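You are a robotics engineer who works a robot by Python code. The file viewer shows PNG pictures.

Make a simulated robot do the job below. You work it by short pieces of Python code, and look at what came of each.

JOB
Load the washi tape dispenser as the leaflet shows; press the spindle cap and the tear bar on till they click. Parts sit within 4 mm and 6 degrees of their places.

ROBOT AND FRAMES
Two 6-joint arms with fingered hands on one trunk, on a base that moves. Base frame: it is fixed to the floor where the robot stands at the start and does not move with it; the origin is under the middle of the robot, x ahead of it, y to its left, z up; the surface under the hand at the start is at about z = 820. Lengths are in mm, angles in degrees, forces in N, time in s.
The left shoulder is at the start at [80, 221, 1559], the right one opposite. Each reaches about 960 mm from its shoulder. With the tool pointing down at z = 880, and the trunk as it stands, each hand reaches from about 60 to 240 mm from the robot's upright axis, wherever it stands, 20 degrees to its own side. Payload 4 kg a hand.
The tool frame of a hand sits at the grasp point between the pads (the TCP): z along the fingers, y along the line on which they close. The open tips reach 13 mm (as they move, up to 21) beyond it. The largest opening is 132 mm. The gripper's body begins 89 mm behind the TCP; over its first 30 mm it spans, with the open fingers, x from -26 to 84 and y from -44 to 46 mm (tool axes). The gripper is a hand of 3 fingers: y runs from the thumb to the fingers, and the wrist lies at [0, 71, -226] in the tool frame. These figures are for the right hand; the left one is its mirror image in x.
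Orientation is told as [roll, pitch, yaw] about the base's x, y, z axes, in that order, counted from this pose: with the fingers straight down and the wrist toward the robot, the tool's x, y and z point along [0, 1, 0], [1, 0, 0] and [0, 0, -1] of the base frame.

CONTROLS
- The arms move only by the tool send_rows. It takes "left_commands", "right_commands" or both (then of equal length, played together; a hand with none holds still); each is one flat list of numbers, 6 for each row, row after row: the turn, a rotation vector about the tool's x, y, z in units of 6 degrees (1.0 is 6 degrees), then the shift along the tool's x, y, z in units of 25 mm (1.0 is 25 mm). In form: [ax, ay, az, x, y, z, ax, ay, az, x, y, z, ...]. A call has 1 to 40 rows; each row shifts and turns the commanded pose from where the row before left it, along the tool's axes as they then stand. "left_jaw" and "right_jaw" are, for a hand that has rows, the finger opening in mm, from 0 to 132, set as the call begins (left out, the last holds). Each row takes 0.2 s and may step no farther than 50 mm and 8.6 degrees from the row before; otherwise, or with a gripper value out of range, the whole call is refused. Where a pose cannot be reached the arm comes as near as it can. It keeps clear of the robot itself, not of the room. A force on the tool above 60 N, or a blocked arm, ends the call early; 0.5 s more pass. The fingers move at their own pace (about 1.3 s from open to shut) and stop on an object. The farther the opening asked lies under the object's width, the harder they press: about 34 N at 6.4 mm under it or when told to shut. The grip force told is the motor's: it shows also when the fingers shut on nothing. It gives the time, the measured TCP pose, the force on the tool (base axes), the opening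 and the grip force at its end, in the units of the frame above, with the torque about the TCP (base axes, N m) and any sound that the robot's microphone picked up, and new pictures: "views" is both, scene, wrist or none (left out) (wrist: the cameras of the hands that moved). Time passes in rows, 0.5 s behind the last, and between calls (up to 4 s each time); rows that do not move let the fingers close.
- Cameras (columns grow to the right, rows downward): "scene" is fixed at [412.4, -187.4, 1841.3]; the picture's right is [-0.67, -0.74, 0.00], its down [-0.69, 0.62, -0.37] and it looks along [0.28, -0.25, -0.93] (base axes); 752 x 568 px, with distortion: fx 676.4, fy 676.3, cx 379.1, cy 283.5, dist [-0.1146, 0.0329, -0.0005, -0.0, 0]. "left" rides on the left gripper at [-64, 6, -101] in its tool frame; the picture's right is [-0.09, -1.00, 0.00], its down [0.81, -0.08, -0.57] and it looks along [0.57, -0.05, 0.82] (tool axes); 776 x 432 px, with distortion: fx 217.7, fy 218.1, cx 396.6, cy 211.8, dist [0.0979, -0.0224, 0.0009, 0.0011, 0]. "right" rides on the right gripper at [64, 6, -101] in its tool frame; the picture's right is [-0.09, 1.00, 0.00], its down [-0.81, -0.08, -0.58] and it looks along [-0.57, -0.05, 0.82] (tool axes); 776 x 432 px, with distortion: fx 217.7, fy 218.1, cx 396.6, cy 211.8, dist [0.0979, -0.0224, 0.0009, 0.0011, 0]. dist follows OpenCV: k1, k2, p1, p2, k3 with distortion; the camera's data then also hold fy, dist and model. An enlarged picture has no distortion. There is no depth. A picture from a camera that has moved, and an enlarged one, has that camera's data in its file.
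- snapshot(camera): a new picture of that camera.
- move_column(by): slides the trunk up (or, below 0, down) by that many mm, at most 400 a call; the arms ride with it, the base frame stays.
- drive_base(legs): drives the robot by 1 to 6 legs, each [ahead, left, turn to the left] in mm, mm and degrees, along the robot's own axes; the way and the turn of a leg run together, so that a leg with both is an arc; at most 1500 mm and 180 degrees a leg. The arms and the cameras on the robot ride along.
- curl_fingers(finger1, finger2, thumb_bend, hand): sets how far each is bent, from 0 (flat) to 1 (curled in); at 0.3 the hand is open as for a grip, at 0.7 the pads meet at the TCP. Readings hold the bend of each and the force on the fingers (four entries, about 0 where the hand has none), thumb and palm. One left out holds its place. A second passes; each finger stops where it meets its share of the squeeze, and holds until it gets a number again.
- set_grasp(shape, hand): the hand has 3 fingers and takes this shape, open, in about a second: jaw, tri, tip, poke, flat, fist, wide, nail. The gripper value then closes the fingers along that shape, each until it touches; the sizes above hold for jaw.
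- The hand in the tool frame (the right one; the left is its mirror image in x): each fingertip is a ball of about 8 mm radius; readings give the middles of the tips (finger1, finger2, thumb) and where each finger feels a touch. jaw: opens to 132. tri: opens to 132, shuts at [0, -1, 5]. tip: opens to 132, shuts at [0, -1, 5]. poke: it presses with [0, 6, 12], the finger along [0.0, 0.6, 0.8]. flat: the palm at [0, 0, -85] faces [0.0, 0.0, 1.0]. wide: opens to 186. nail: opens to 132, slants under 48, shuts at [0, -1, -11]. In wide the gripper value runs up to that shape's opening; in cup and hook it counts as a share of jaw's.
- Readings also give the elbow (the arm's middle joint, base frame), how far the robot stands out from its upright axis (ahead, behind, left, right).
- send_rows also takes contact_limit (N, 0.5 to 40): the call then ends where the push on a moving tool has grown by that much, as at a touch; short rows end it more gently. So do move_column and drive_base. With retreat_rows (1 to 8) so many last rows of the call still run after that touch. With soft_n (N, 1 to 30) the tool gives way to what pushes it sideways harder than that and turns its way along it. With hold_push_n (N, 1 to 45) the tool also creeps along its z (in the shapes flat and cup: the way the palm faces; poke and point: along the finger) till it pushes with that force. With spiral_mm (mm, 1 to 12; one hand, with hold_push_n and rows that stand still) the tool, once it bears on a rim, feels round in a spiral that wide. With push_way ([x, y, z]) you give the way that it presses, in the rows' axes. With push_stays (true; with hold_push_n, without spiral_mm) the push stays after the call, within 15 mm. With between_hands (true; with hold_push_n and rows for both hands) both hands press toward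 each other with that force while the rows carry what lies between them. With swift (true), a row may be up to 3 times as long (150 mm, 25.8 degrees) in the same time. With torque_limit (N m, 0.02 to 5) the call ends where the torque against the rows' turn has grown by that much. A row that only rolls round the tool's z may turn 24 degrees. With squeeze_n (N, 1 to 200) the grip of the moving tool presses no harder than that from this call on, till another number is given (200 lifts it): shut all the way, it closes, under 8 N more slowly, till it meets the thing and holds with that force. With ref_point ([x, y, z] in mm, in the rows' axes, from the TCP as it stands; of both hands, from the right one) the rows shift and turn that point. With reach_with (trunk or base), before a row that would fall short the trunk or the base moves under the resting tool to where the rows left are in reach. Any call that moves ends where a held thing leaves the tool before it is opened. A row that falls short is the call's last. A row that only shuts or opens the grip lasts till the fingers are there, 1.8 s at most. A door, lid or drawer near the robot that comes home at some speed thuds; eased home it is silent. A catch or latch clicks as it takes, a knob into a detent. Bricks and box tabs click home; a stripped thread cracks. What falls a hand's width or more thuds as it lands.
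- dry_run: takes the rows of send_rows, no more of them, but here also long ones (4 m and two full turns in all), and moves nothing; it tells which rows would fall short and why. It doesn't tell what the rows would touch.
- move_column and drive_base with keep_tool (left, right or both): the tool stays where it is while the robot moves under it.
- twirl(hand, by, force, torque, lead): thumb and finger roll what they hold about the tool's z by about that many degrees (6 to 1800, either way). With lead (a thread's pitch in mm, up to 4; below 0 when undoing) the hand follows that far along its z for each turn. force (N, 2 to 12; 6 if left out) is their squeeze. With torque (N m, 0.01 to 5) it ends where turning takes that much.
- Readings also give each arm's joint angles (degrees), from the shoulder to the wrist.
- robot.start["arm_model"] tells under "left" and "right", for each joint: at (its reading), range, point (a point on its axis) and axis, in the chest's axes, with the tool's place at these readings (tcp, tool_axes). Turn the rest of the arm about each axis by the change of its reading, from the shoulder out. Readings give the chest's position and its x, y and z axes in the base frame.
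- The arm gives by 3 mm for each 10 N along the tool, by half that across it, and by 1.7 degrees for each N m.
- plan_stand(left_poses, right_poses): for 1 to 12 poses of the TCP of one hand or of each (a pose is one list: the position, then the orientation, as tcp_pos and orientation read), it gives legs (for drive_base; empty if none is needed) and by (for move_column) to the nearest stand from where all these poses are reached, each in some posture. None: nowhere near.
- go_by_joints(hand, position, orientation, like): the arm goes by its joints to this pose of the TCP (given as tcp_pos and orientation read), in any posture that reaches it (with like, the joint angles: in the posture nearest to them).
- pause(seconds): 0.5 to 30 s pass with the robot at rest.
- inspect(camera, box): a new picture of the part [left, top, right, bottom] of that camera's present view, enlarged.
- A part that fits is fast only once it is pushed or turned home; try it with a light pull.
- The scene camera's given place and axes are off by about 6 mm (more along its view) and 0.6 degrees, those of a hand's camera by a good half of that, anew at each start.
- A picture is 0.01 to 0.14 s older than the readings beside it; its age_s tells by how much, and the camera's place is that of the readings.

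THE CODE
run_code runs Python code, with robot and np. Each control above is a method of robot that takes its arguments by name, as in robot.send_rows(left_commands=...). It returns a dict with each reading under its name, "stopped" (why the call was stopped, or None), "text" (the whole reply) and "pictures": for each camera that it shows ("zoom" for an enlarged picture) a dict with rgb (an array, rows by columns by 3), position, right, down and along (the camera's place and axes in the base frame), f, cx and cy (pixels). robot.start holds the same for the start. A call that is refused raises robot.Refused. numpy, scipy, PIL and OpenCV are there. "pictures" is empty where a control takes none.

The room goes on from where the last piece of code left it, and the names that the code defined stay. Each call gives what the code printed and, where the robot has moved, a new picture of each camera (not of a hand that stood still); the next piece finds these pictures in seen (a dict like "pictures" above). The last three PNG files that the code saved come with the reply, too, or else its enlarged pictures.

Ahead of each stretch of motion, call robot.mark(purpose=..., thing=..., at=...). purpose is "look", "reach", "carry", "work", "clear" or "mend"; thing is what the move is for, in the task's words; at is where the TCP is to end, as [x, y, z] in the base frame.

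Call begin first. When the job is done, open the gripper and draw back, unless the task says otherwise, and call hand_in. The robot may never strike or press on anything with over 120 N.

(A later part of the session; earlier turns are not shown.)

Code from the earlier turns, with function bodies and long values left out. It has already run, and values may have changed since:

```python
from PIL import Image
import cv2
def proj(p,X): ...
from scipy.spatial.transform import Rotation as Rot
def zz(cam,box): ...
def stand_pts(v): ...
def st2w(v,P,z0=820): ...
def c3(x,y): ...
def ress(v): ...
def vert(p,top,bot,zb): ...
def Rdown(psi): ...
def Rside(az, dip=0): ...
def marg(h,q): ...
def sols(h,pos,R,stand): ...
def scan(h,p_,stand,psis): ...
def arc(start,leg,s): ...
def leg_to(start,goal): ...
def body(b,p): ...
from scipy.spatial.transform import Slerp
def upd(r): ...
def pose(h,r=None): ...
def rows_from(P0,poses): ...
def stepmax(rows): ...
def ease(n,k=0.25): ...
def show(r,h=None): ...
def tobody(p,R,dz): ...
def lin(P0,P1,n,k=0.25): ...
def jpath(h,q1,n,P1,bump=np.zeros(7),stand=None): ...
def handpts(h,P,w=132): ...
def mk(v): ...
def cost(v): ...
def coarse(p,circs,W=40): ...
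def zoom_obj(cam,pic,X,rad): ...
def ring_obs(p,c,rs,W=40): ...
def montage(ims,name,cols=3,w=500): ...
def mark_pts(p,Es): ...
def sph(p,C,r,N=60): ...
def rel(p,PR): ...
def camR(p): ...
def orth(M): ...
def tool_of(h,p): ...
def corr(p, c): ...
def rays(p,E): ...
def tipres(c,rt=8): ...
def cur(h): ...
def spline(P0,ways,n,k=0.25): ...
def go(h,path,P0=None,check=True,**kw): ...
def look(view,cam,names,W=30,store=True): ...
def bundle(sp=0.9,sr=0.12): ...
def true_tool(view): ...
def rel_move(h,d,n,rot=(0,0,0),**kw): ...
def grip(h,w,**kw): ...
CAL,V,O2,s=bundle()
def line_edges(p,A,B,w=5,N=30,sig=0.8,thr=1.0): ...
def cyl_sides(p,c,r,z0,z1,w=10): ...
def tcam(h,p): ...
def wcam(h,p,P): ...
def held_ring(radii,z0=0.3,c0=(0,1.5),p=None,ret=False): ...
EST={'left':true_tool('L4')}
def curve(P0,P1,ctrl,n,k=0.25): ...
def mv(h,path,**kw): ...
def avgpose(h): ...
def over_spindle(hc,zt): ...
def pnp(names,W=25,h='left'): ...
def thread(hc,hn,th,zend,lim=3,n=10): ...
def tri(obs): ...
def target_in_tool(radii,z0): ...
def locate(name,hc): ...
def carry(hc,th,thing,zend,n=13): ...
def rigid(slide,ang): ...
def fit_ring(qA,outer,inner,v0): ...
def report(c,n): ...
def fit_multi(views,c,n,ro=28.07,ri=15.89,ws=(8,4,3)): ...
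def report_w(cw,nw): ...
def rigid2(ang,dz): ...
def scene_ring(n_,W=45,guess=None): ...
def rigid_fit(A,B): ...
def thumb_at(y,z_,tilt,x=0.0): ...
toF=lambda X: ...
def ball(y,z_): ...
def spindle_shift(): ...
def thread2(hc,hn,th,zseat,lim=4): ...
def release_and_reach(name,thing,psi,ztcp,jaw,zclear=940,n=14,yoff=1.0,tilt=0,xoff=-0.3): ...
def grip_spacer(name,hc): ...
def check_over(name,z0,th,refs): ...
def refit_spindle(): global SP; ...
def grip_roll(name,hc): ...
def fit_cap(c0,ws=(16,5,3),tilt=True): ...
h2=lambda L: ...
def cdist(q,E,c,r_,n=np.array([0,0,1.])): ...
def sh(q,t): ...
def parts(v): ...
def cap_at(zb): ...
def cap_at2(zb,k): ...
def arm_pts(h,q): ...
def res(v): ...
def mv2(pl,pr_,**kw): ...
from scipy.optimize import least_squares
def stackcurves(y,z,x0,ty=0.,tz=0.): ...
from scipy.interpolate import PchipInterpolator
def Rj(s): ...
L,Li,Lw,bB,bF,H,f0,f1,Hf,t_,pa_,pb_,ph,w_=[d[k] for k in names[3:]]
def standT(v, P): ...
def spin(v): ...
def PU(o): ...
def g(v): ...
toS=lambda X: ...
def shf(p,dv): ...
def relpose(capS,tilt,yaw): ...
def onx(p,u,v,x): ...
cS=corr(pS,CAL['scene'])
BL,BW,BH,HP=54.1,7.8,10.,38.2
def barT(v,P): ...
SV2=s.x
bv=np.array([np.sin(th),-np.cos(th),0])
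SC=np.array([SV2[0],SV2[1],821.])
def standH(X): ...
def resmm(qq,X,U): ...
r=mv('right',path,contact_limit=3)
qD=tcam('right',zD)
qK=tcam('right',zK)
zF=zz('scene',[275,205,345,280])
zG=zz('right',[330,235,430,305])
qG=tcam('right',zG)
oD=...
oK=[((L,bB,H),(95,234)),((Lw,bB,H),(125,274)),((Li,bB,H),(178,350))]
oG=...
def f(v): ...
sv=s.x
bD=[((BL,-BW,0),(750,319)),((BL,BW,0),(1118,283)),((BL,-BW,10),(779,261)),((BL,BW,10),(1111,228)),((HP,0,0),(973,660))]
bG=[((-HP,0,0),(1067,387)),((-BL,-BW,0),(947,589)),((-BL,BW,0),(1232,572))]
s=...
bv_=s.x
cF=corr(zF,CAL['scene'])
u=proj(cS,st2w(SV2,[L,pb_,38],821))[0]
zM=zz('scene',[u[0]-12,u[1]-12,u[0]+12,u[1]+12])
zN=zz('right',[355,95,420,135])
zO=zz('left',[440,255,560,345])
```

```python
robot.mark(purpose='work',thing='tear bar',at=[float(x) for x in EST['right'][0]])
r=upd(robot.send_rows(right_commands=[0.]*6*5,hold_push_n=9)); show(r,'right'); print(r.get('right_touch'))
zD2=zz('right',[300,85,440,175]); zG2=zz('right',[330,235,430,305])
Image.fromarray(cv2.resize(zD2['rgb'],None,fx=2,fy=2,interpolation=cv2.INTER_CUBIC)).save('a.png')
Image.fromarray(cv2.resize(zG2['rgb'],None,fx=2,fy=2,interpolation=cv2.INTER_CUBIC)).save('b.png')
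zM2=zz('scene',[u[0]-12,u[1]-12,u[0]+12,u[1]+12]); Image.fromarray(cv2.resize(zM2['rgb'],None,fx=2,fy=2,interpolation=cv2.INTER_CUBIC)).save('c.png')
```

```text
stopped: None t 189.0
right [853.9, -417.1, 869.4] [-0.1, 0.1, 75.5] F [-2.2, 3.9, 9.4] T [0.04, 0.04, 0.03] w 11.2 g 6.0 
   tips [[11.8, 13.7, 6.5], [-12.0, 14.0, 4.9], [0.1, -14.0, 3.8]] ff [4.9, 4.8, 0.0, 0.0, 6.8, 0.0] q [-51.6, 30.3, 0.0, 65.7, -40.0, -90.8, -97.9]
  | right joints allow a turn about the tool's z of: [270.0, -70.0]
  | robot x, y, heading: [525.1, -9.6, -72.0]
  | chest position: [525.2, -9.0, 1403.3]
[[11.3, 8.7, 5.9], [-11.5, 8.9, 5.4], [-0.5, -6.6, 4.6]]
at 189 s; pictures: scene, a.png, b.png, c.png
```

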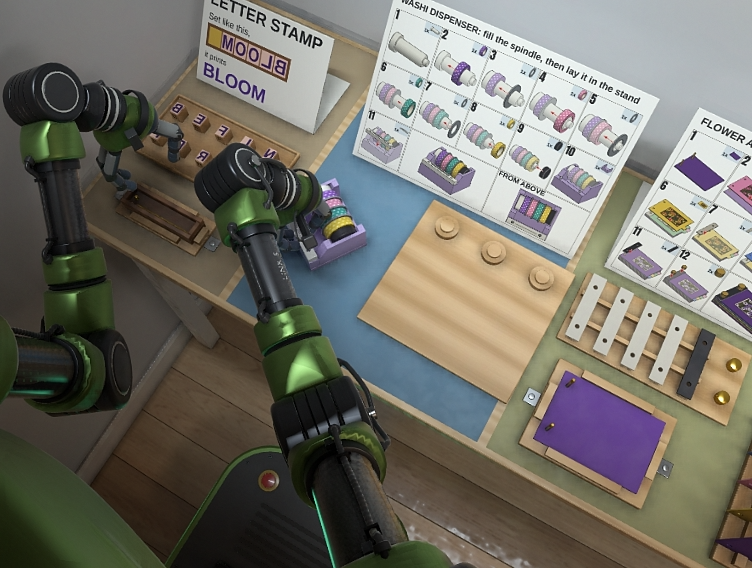

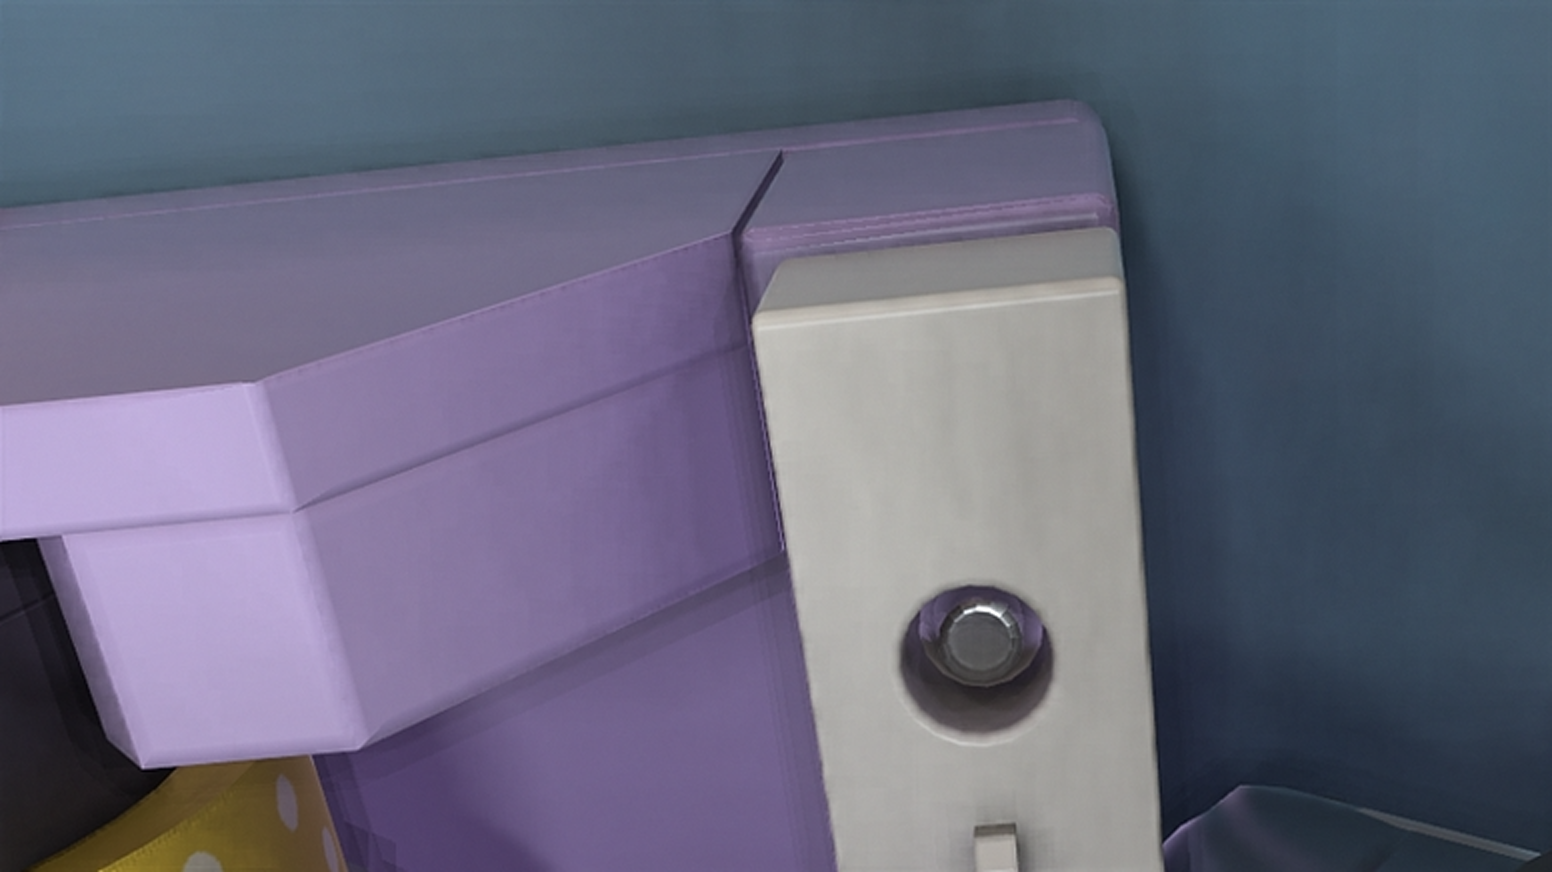

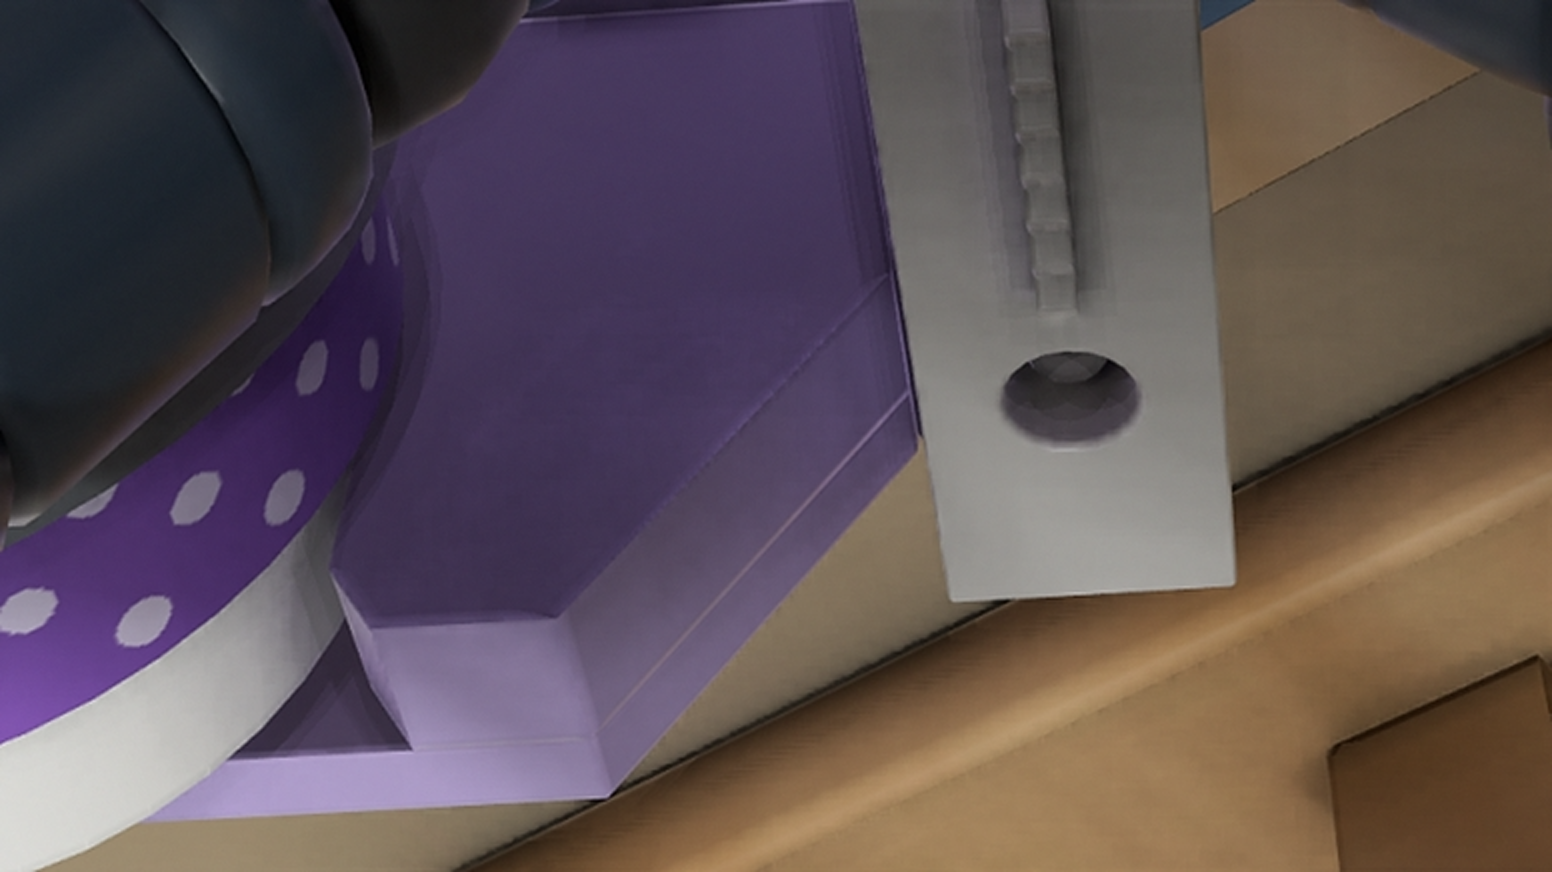

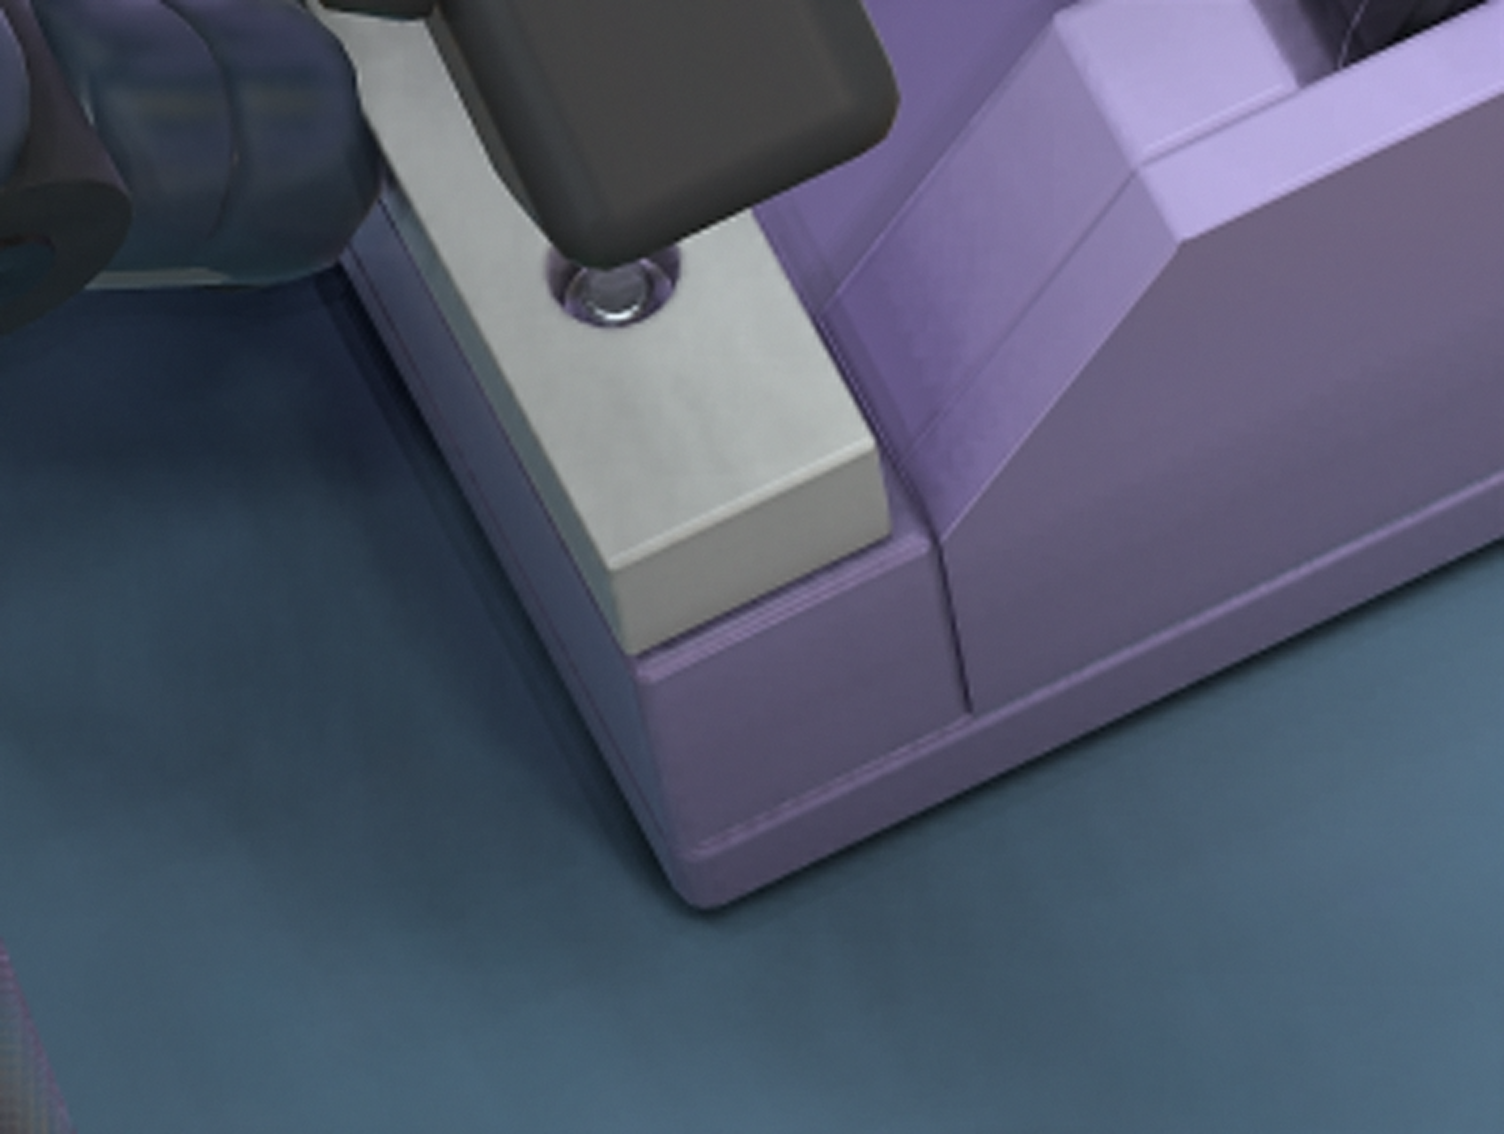

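```python
r=upd(robot.pause(seconds=0.5)); print(r['right_force'],r.get('right_mean force'),r['right_tcp_pos'])
Fz=r['right_force'][2]
up=max(0,Fz)*0.3+1.8; print('up',up)
EST['right']=avgpose('right'); P0=EST['right']
path=[(P0[0]+[0,0,up*s],P0[1]) for s in (0.35,0.7,1.0)]
r=mv('right',path,hold=2); print(r.get('right_touch'),r.get('right_mean force'))
zD3=zz('right',[300,85,440,175]); zG3=zz('right',[330,235,430,305])
Image.fromarray(cv2.resize(zD3['rgb'],None,fx=2,fy=2,interpolation=cv2.INTER_CUBIC)).save('a.png')
Image.fromarray(cv2.resize(zG3['rgb'],None,fx=2,fy=2,interpolation=cv2.INTER_CUBIC)).save('b.png')
zM3=zz('scene',[u[0]-12,u[1]-12,u[0]+12,u[1]+12]); Image.fromarray(cv2.resize(zM3['rgb'],None,fx=2,fy=2,interpolation=cv2.INTER_CUBIC)).save('c.png')
```

```text
[-1.5, 3.9, 8.1] [-1.69, 3.38, 8.39] [853.9, -417.1, 869.4]
up 4.2299999999999995
stopped: None t 190.6
right [852.6, -417.6, 870.0] [-0.1, 0.2, 75.5] F [0.2, 0.1, 2.2] T [0.0, 0.05, 0.02] w 11.1 g 5.8 
   tips [[11.8, 13.7, 6.5], [-12.0, 14.0, 4.9], [0.1, -14.0, 3.8]] ff [3.6, 3.5, 0.1, 0.1, 6.9, 0.0] q [-51.7, 30.1, 0.0, 66.1, -40.1, -91.1, -98.0]
  | right joints allow a turn about the tool's z of: [60.0, -70.0]
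  | robot x, y, heading: [525.1, -9.7, -72.0]
  | chest position: [525.8, -10.2, 1404.0]
[[10.9, 7.6, 6.0], [-11.8, 7.6, 4.4], [-0.5, -8.3, 4.3]] [-0.57, 1.01, 2.36]
at 191 s; pictures: scene, a.png, b.png, c.png
```

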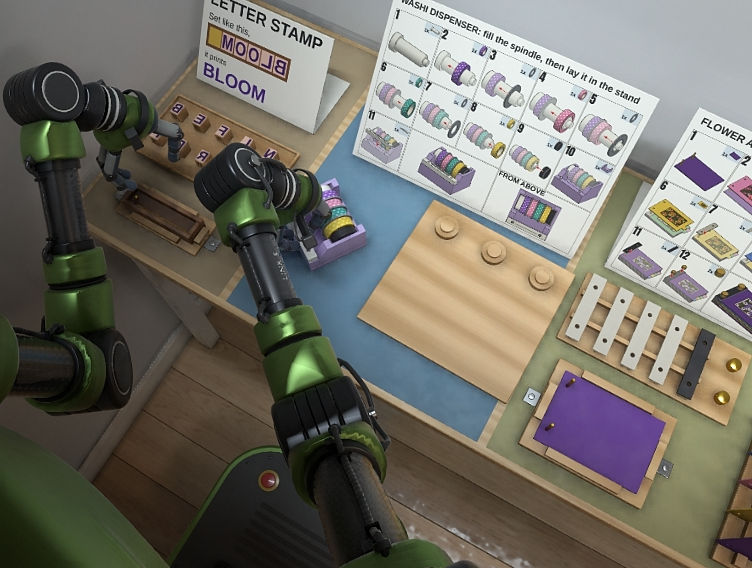

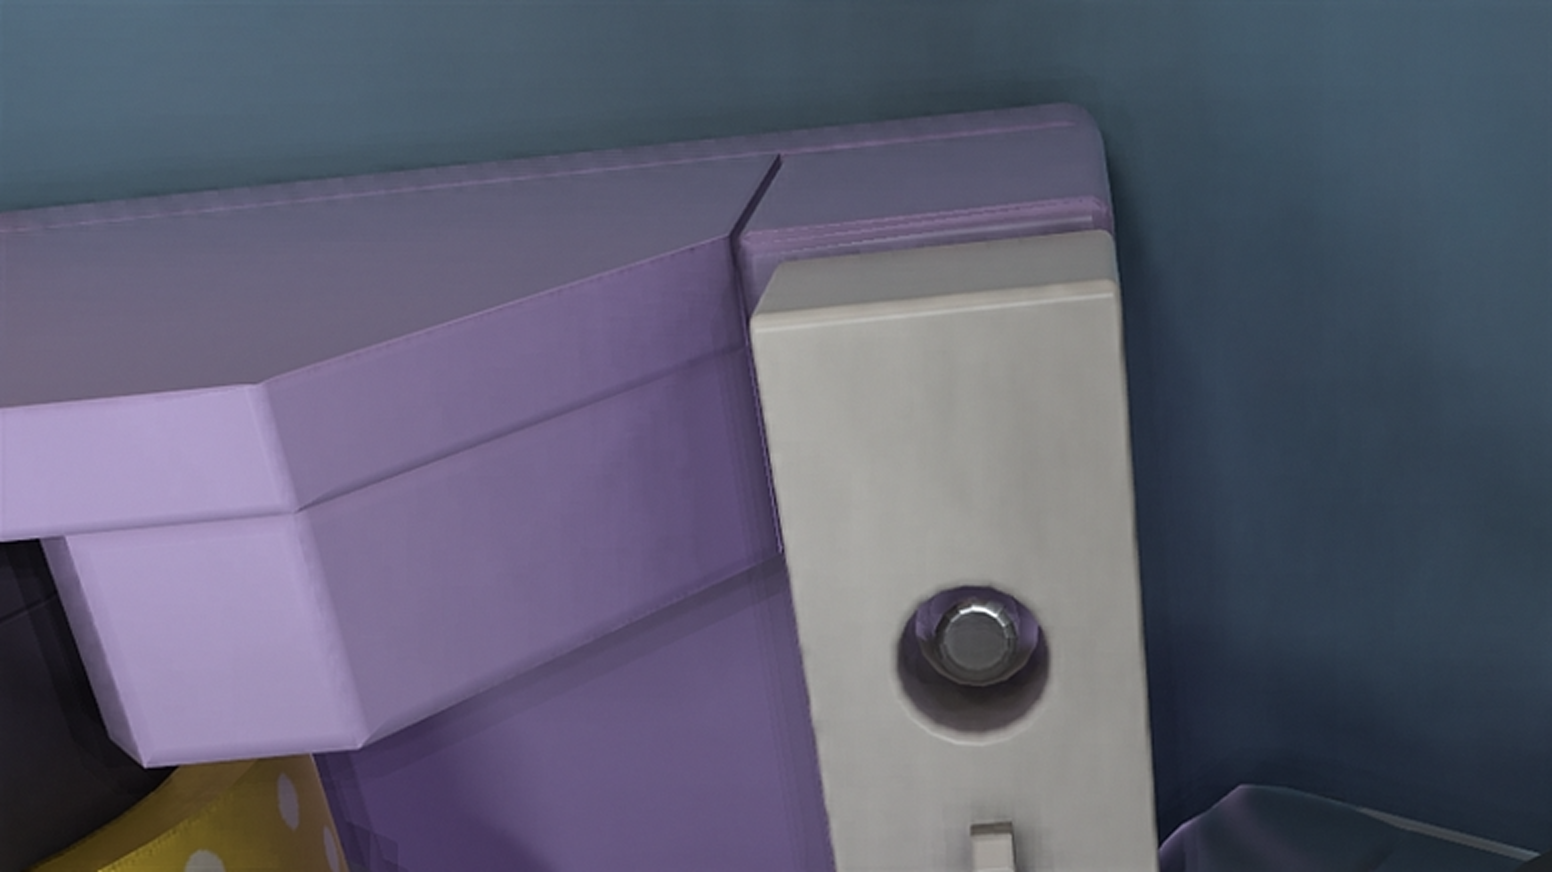

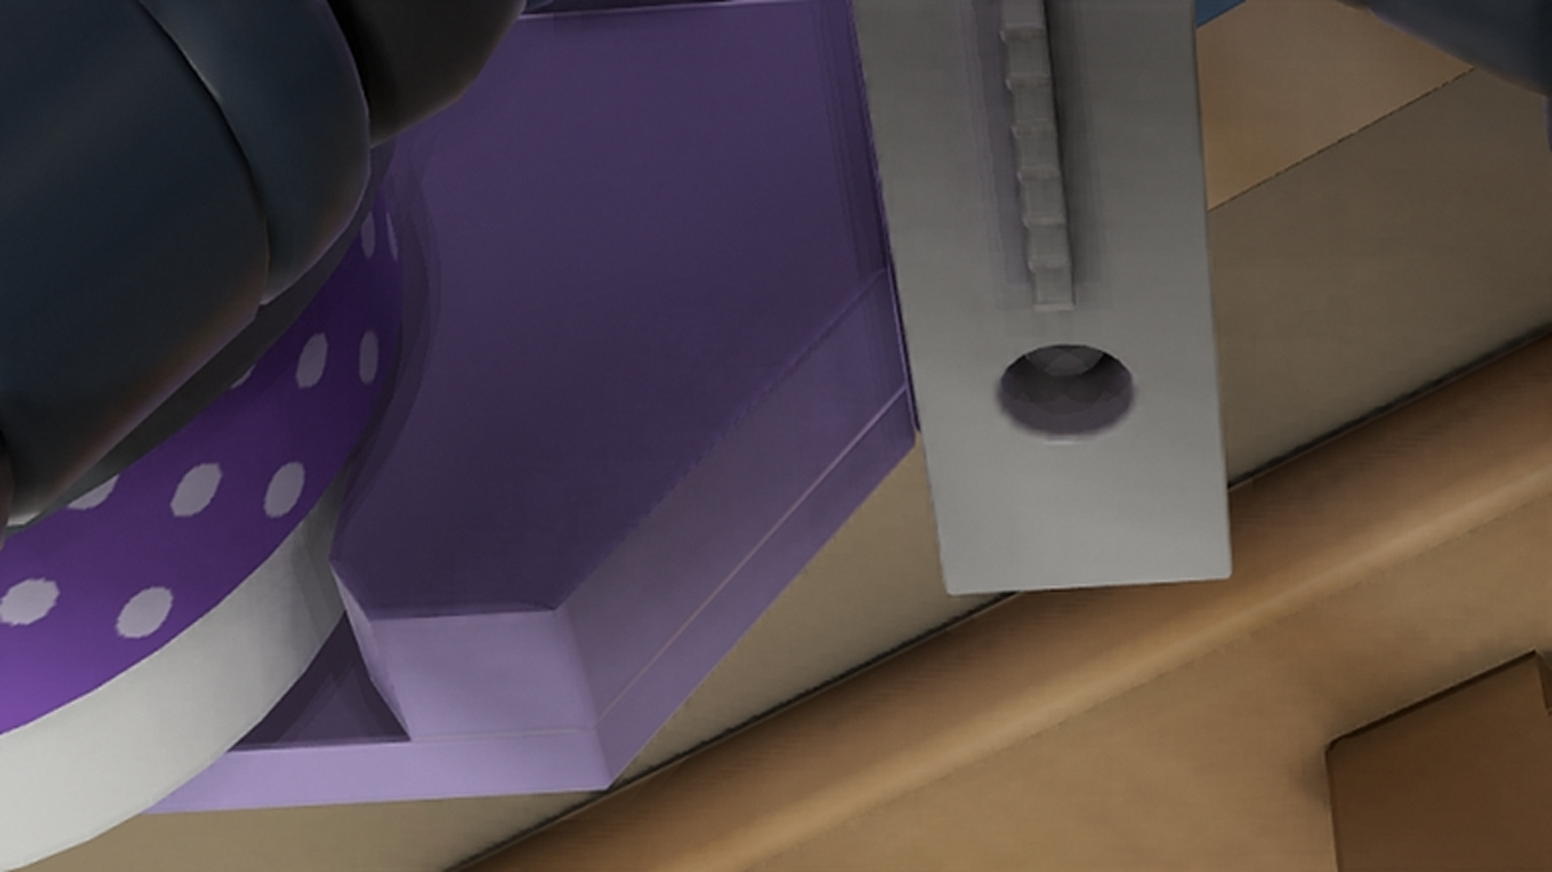

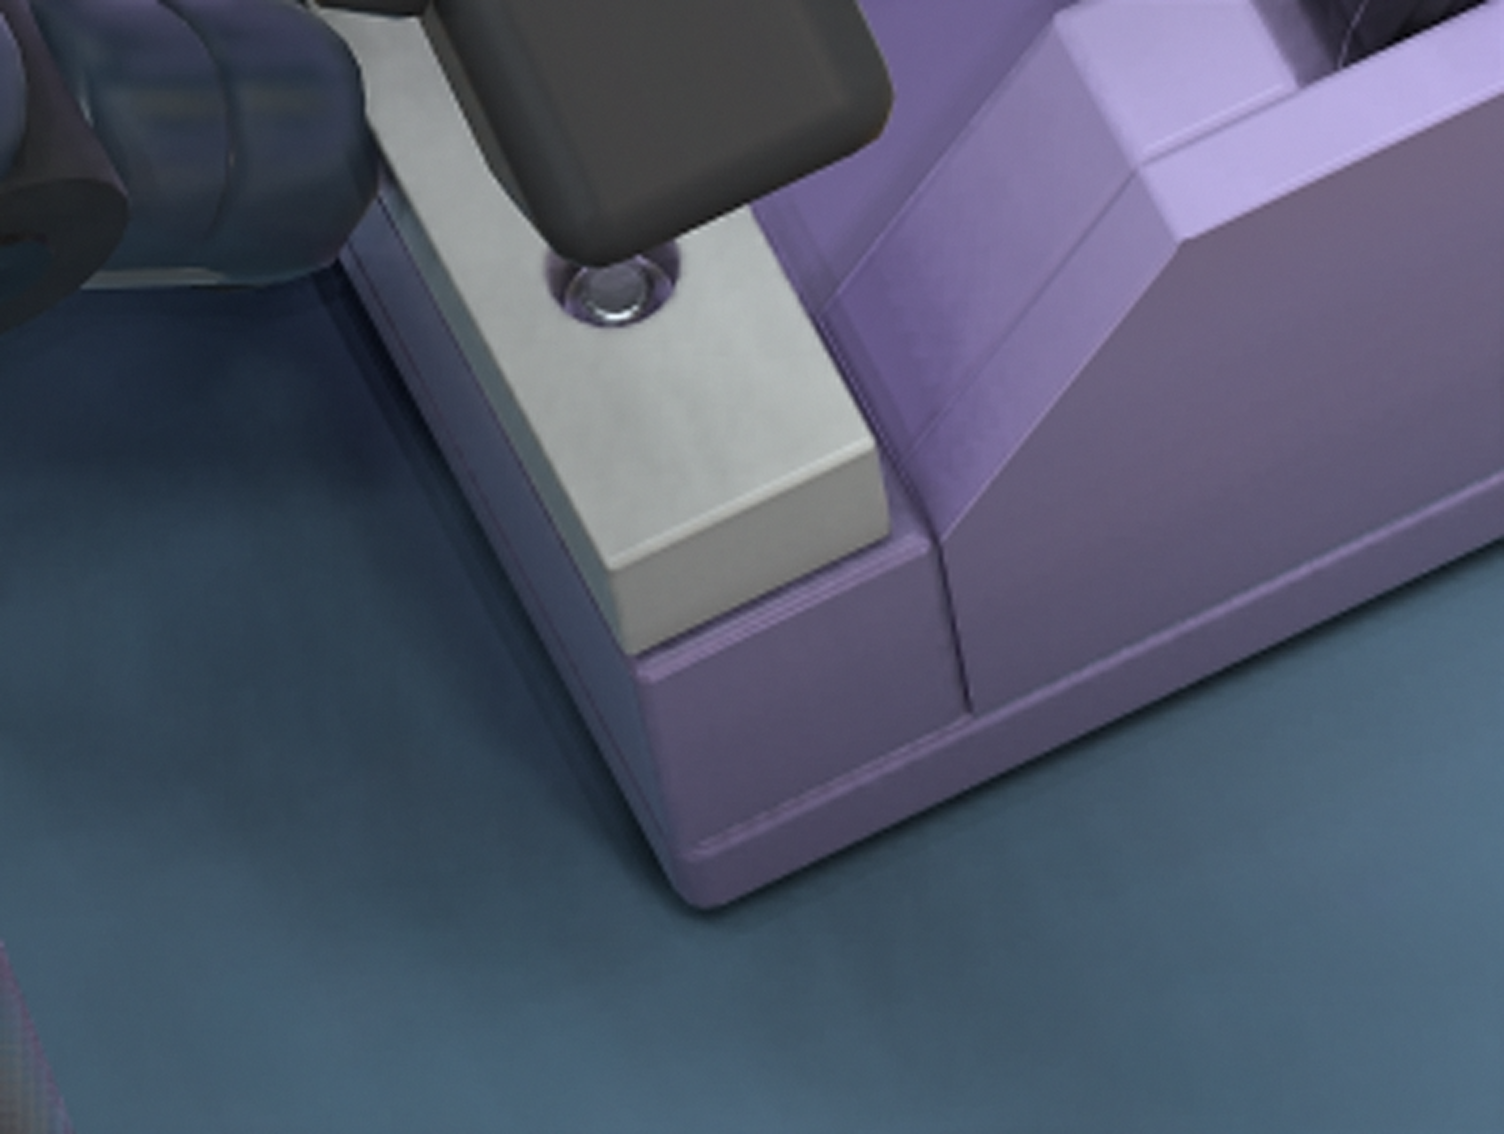

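```python
P0=EST['right']
path=[(P0[0]+[0,0,4.0*s],P0[1]) for s in (0.35,0.7,1.0)]
r=mv('right',path,hold=2); print(r.get('right_touch'),r.get('right_mean force'))
zD3=zz('right',[300,85,440,175]); zG3=zz('right',[330,235,430,305])
Image.fromarray(cv2.resize(zD3['rgb'],None,fx=2,fy=2,interpolation=cv2.INTER_CUBIC)).save('a.png')
Image.fromarray(cv2.resize(zG3['rgb'],None,fx=2,fy=2,interpolation=cv2.INTER_CUBIC)).save('b.png')
zM3=zz('scene',[u[0]-12,u[1]-12,u[0]+12,u[1]+12]); Image.fromarray(cv2.resize(zM3['rgb'],None,fx=2,fy=2,interpolation=cv2.INTER_CUBIC)).save('c.png')
```

```text
stopped: None t 191.7
right [853.3, -417.6, 871.0] [0.0, 0.1, 75.5] F [0.1, 0.7, -4.9] T [0.01, 0.01, 0.0] w 10.5 g 5.9 
   tips [[11.6, 14.9, 6.6], [-12.4, 15.1, 6.4], [0.1, -14.0, 3.8]] ff [3.0, 3.1, 0.0, 0.0, 5.1, 0.1] q [-51.7, 30.1, 0.0, 66.4, -40.1, -91.4, -98.3]
  | right joints allow a turn about the tool's z of: [50.0, -70.0]
  | robot x, y, heading: [525.1, -9.7, -72.0]
  | chest position: [526.7, -9.4, 1402.8]
[[10.4, 7.5, 6.0], [-11.8, 9.3, 6.1], [-0.6, -7.1, 4.2]] [0.69, 1.55, -3.89]
at 192 s; pictures: scene, a.png, b.png, c.png
```

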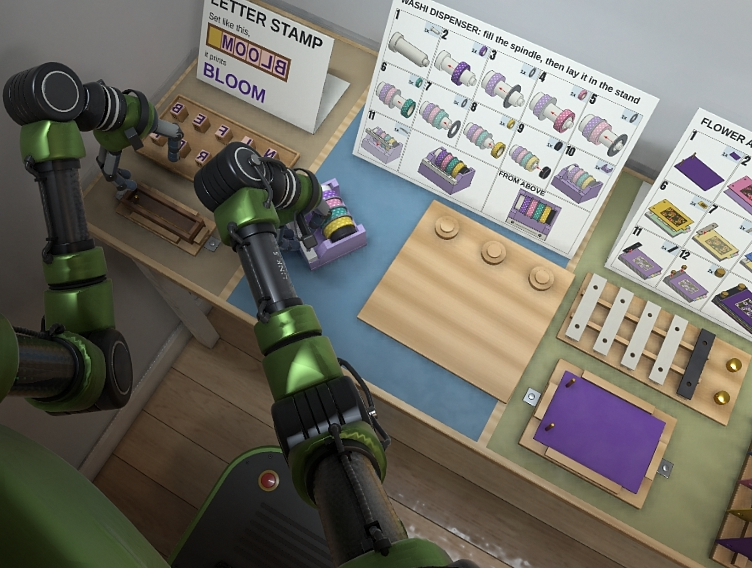

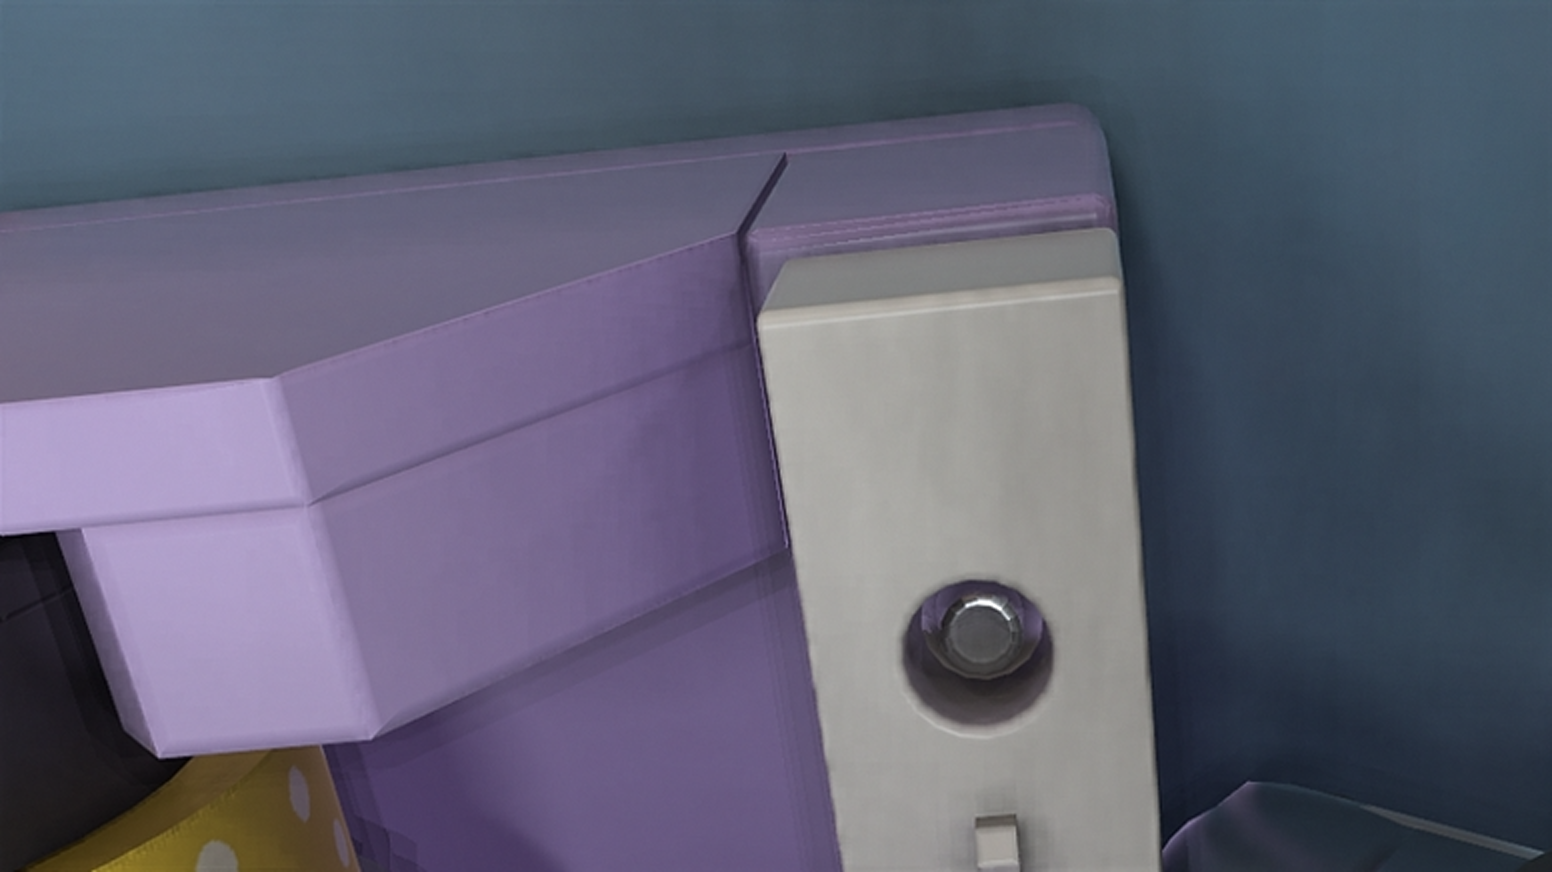

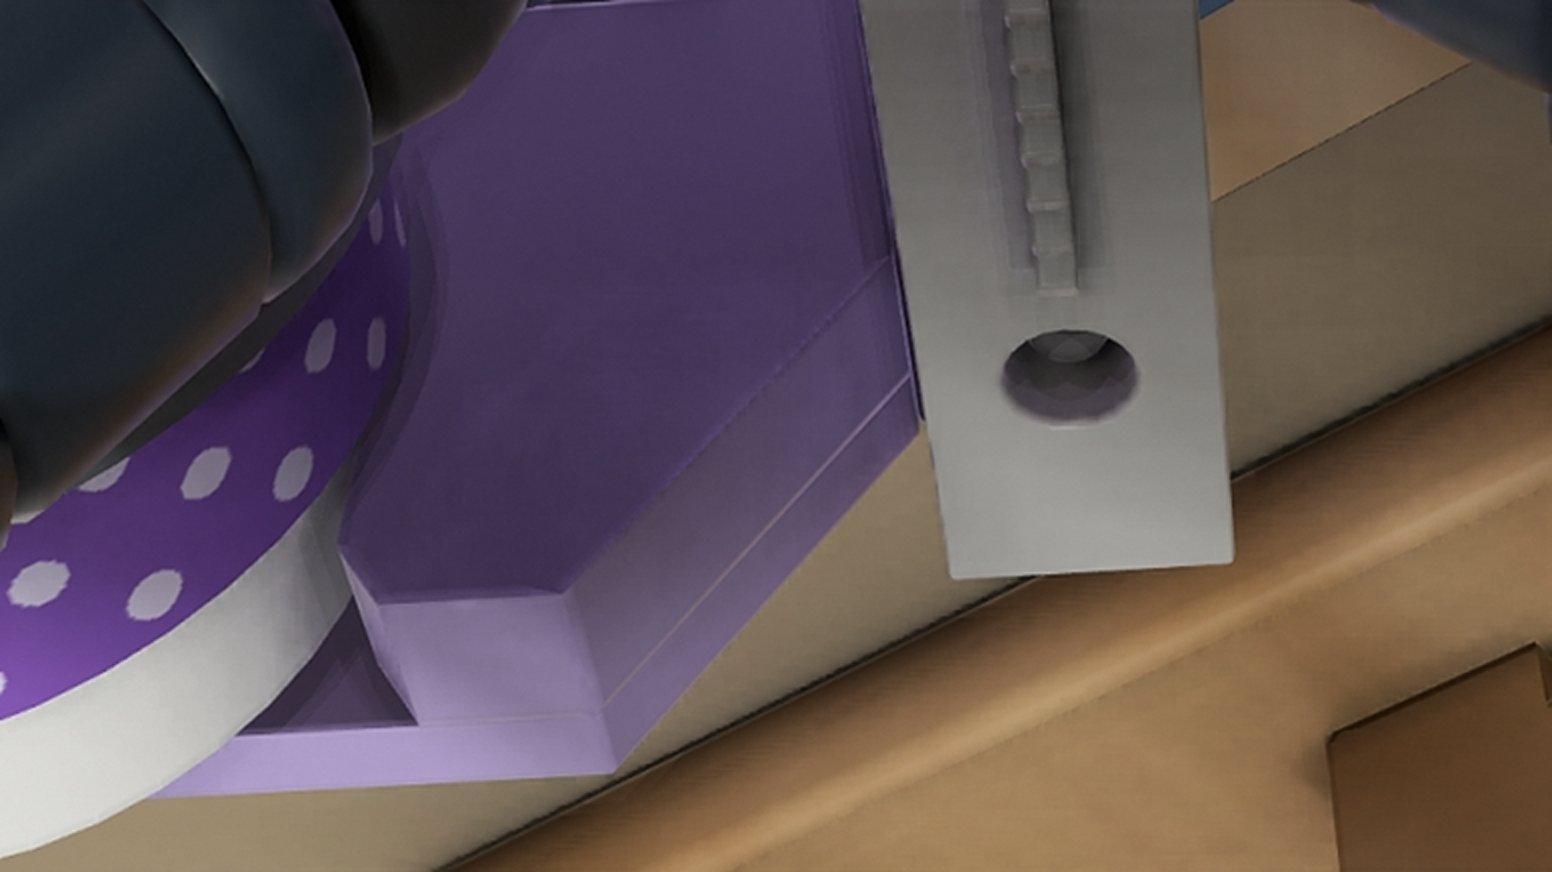

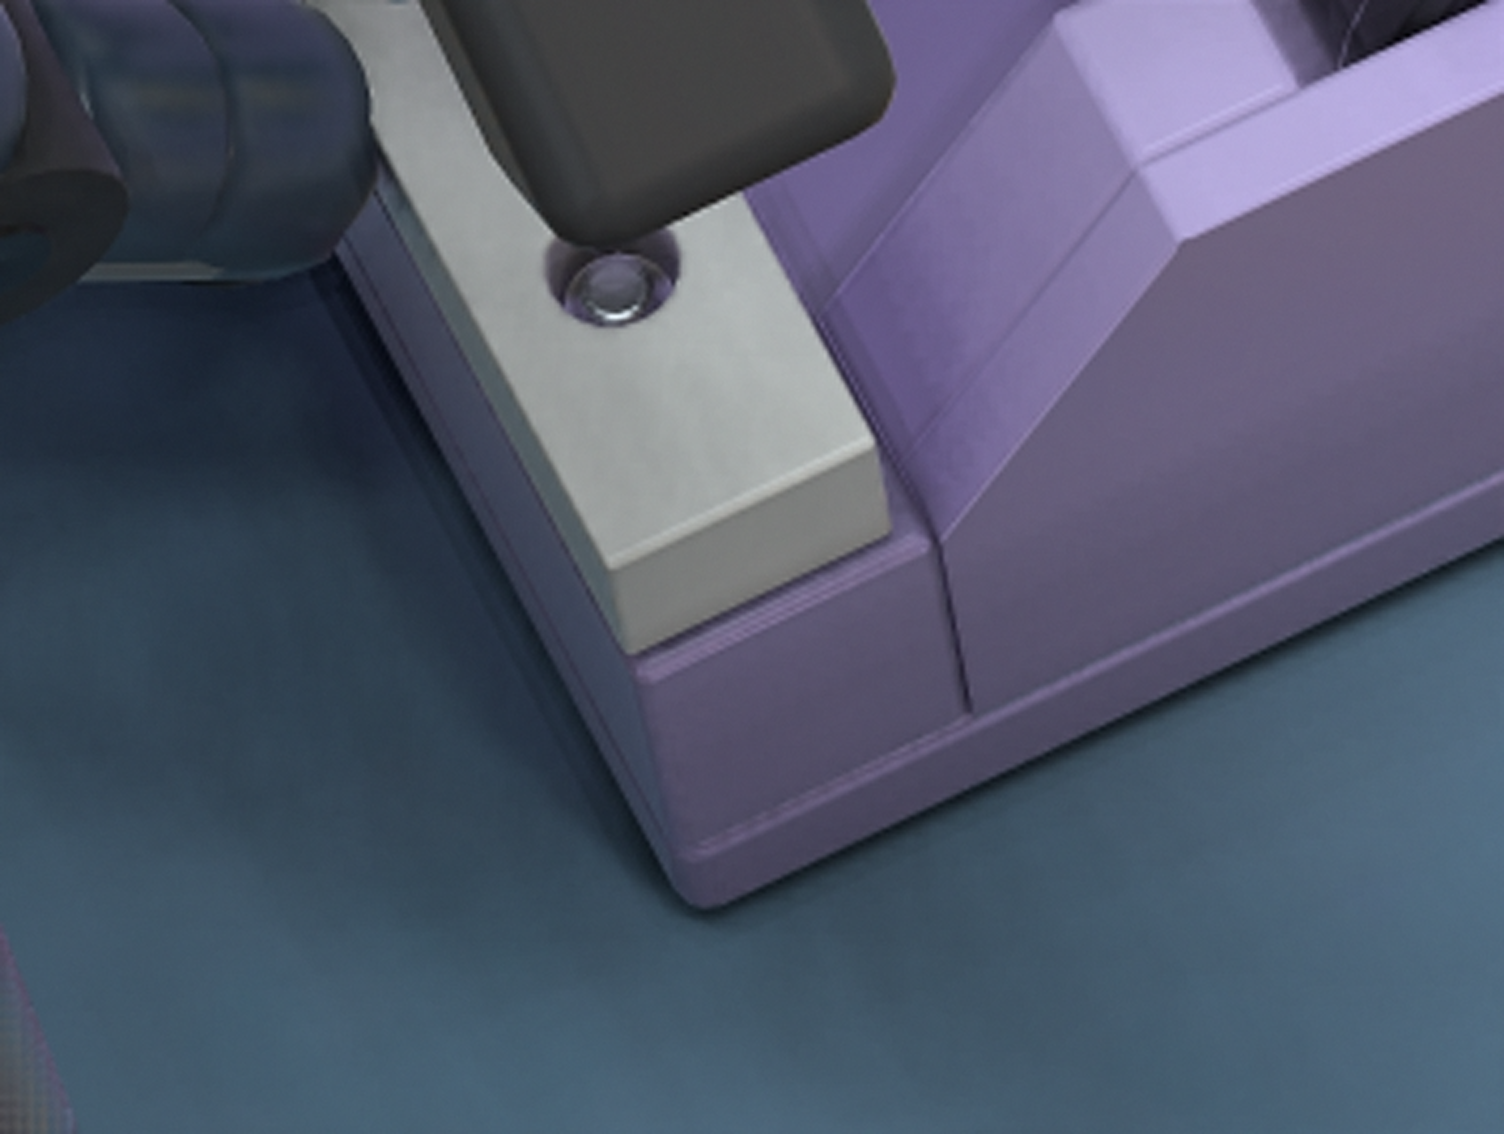

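```python
P0=EST['right']
Pe=(np.array([715.,-505,975]),Rdown(90))
N=16
tk=[0,1,3,6,11,16]
Pk=np.array([P0[0],P0[0]+[0,0,0.5],P0[0]+[0,0,16],P0[0]+[-8,0,62],[780,-458,968],Pe[0]])
pos=PchipInterpolator(tk,Pk,axis=0)
S=np.r_[np.zeros(5),ease(N-5,0.25)]; sl=Slerp([0,1],Rot.from_matrix([P0[1],Pe[1]]))
path=[(pos(i+1),sl(min(S[i],1)).as_matrix()) for i in range(N)]
print(robot.dry_run(right_commands=rows_from(P0,path))['text'])
robot.mark(purpose='clear',thing='tear bar',at=[float(x) for x in Pe[0]])
r=mv('right',path[:6],jaw=20)
r=mv('right',path[6:],jaw=70)
zF=zz('scene',[272,168,382,278]); Image.fromarray(cv2.resize(zF['rgb'],None,fx=2,fy=2,interpolation=cv2.INTER_CUBIC)).save('a.png')
pR2=robot.snapshot(camera='right')['pictures']['right']; u2=proj(corr(pR2,CAL['right']),SC+bv*15+[0,0,40])[0]
zP=zz('right',[u2[0]-80,u2[1]-55,u2[0]+80,min(431,u2[1]+55)]); Image.fromarray(cv2.resize(zP['rgb'],None,fx=2,fy=2,interpolation=cv2.INTER_CUBIC)).save('b.png')
```

```text
every row is in reach
right fingertips at the last pose, as now bent (base frame): [[702.0, -490.0, 965.0], [726.0, -490.0, 965.0], [714.0, -519.0, 967.0]]
stopped: None t 195.2
right [845.2, -417.4, 934.8] [0.0, 0.2, 75.9] F [0.1, -0.1, -0.6] T [-0.01, 0.01, 0.01] w 18.7 g 0.0 
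   tips [[12.9, 18.5, 4.1], [-11.6, 18.9, 5.3], [0.4, -19.2, 5.2]] ff [0.0, 0.1, 0.0, 0.0, 0.1, 0.0] q [-51.4, 29.7, 0.0, 77.6, -40.6, -99.1, -105.8]
  | right joints allow a turn about the tool's z of: [30.0, -70.0]
  | robot x, y, heading: [525.1, -9.7, -72.0]
  | chest position: [526.3, -9.2, 1402.3]
stopped: None t 197.6
right [715.2, -504.4, 971.0] [-0.2, -0.2, 89.9] F [-0.2, -0.2, 0.4] T [0.02, -0.02, -0.03] w 69.2 g 0.1 
   tips [[12.2, 43.1, 4.7], [-12.4, 43.5, 4.8], [0.9, -44.5, 4.3]] ff [0.0, 0.1, 0.0, 0.0, 0.0, 0.0] q [-35.0, 18.1, 0.0, 102.2, -31.0, -93.2, -135.8]
  | right joints allow a turn about the tool's z of: [40.0, -40.0]
  | robot x, y, heading: [525.1, -9.7, -72.0]
  | chest position: [525.5, -11.4, 1401.7]
at 198 s; pictures: scene, right, a.png, b.png
```

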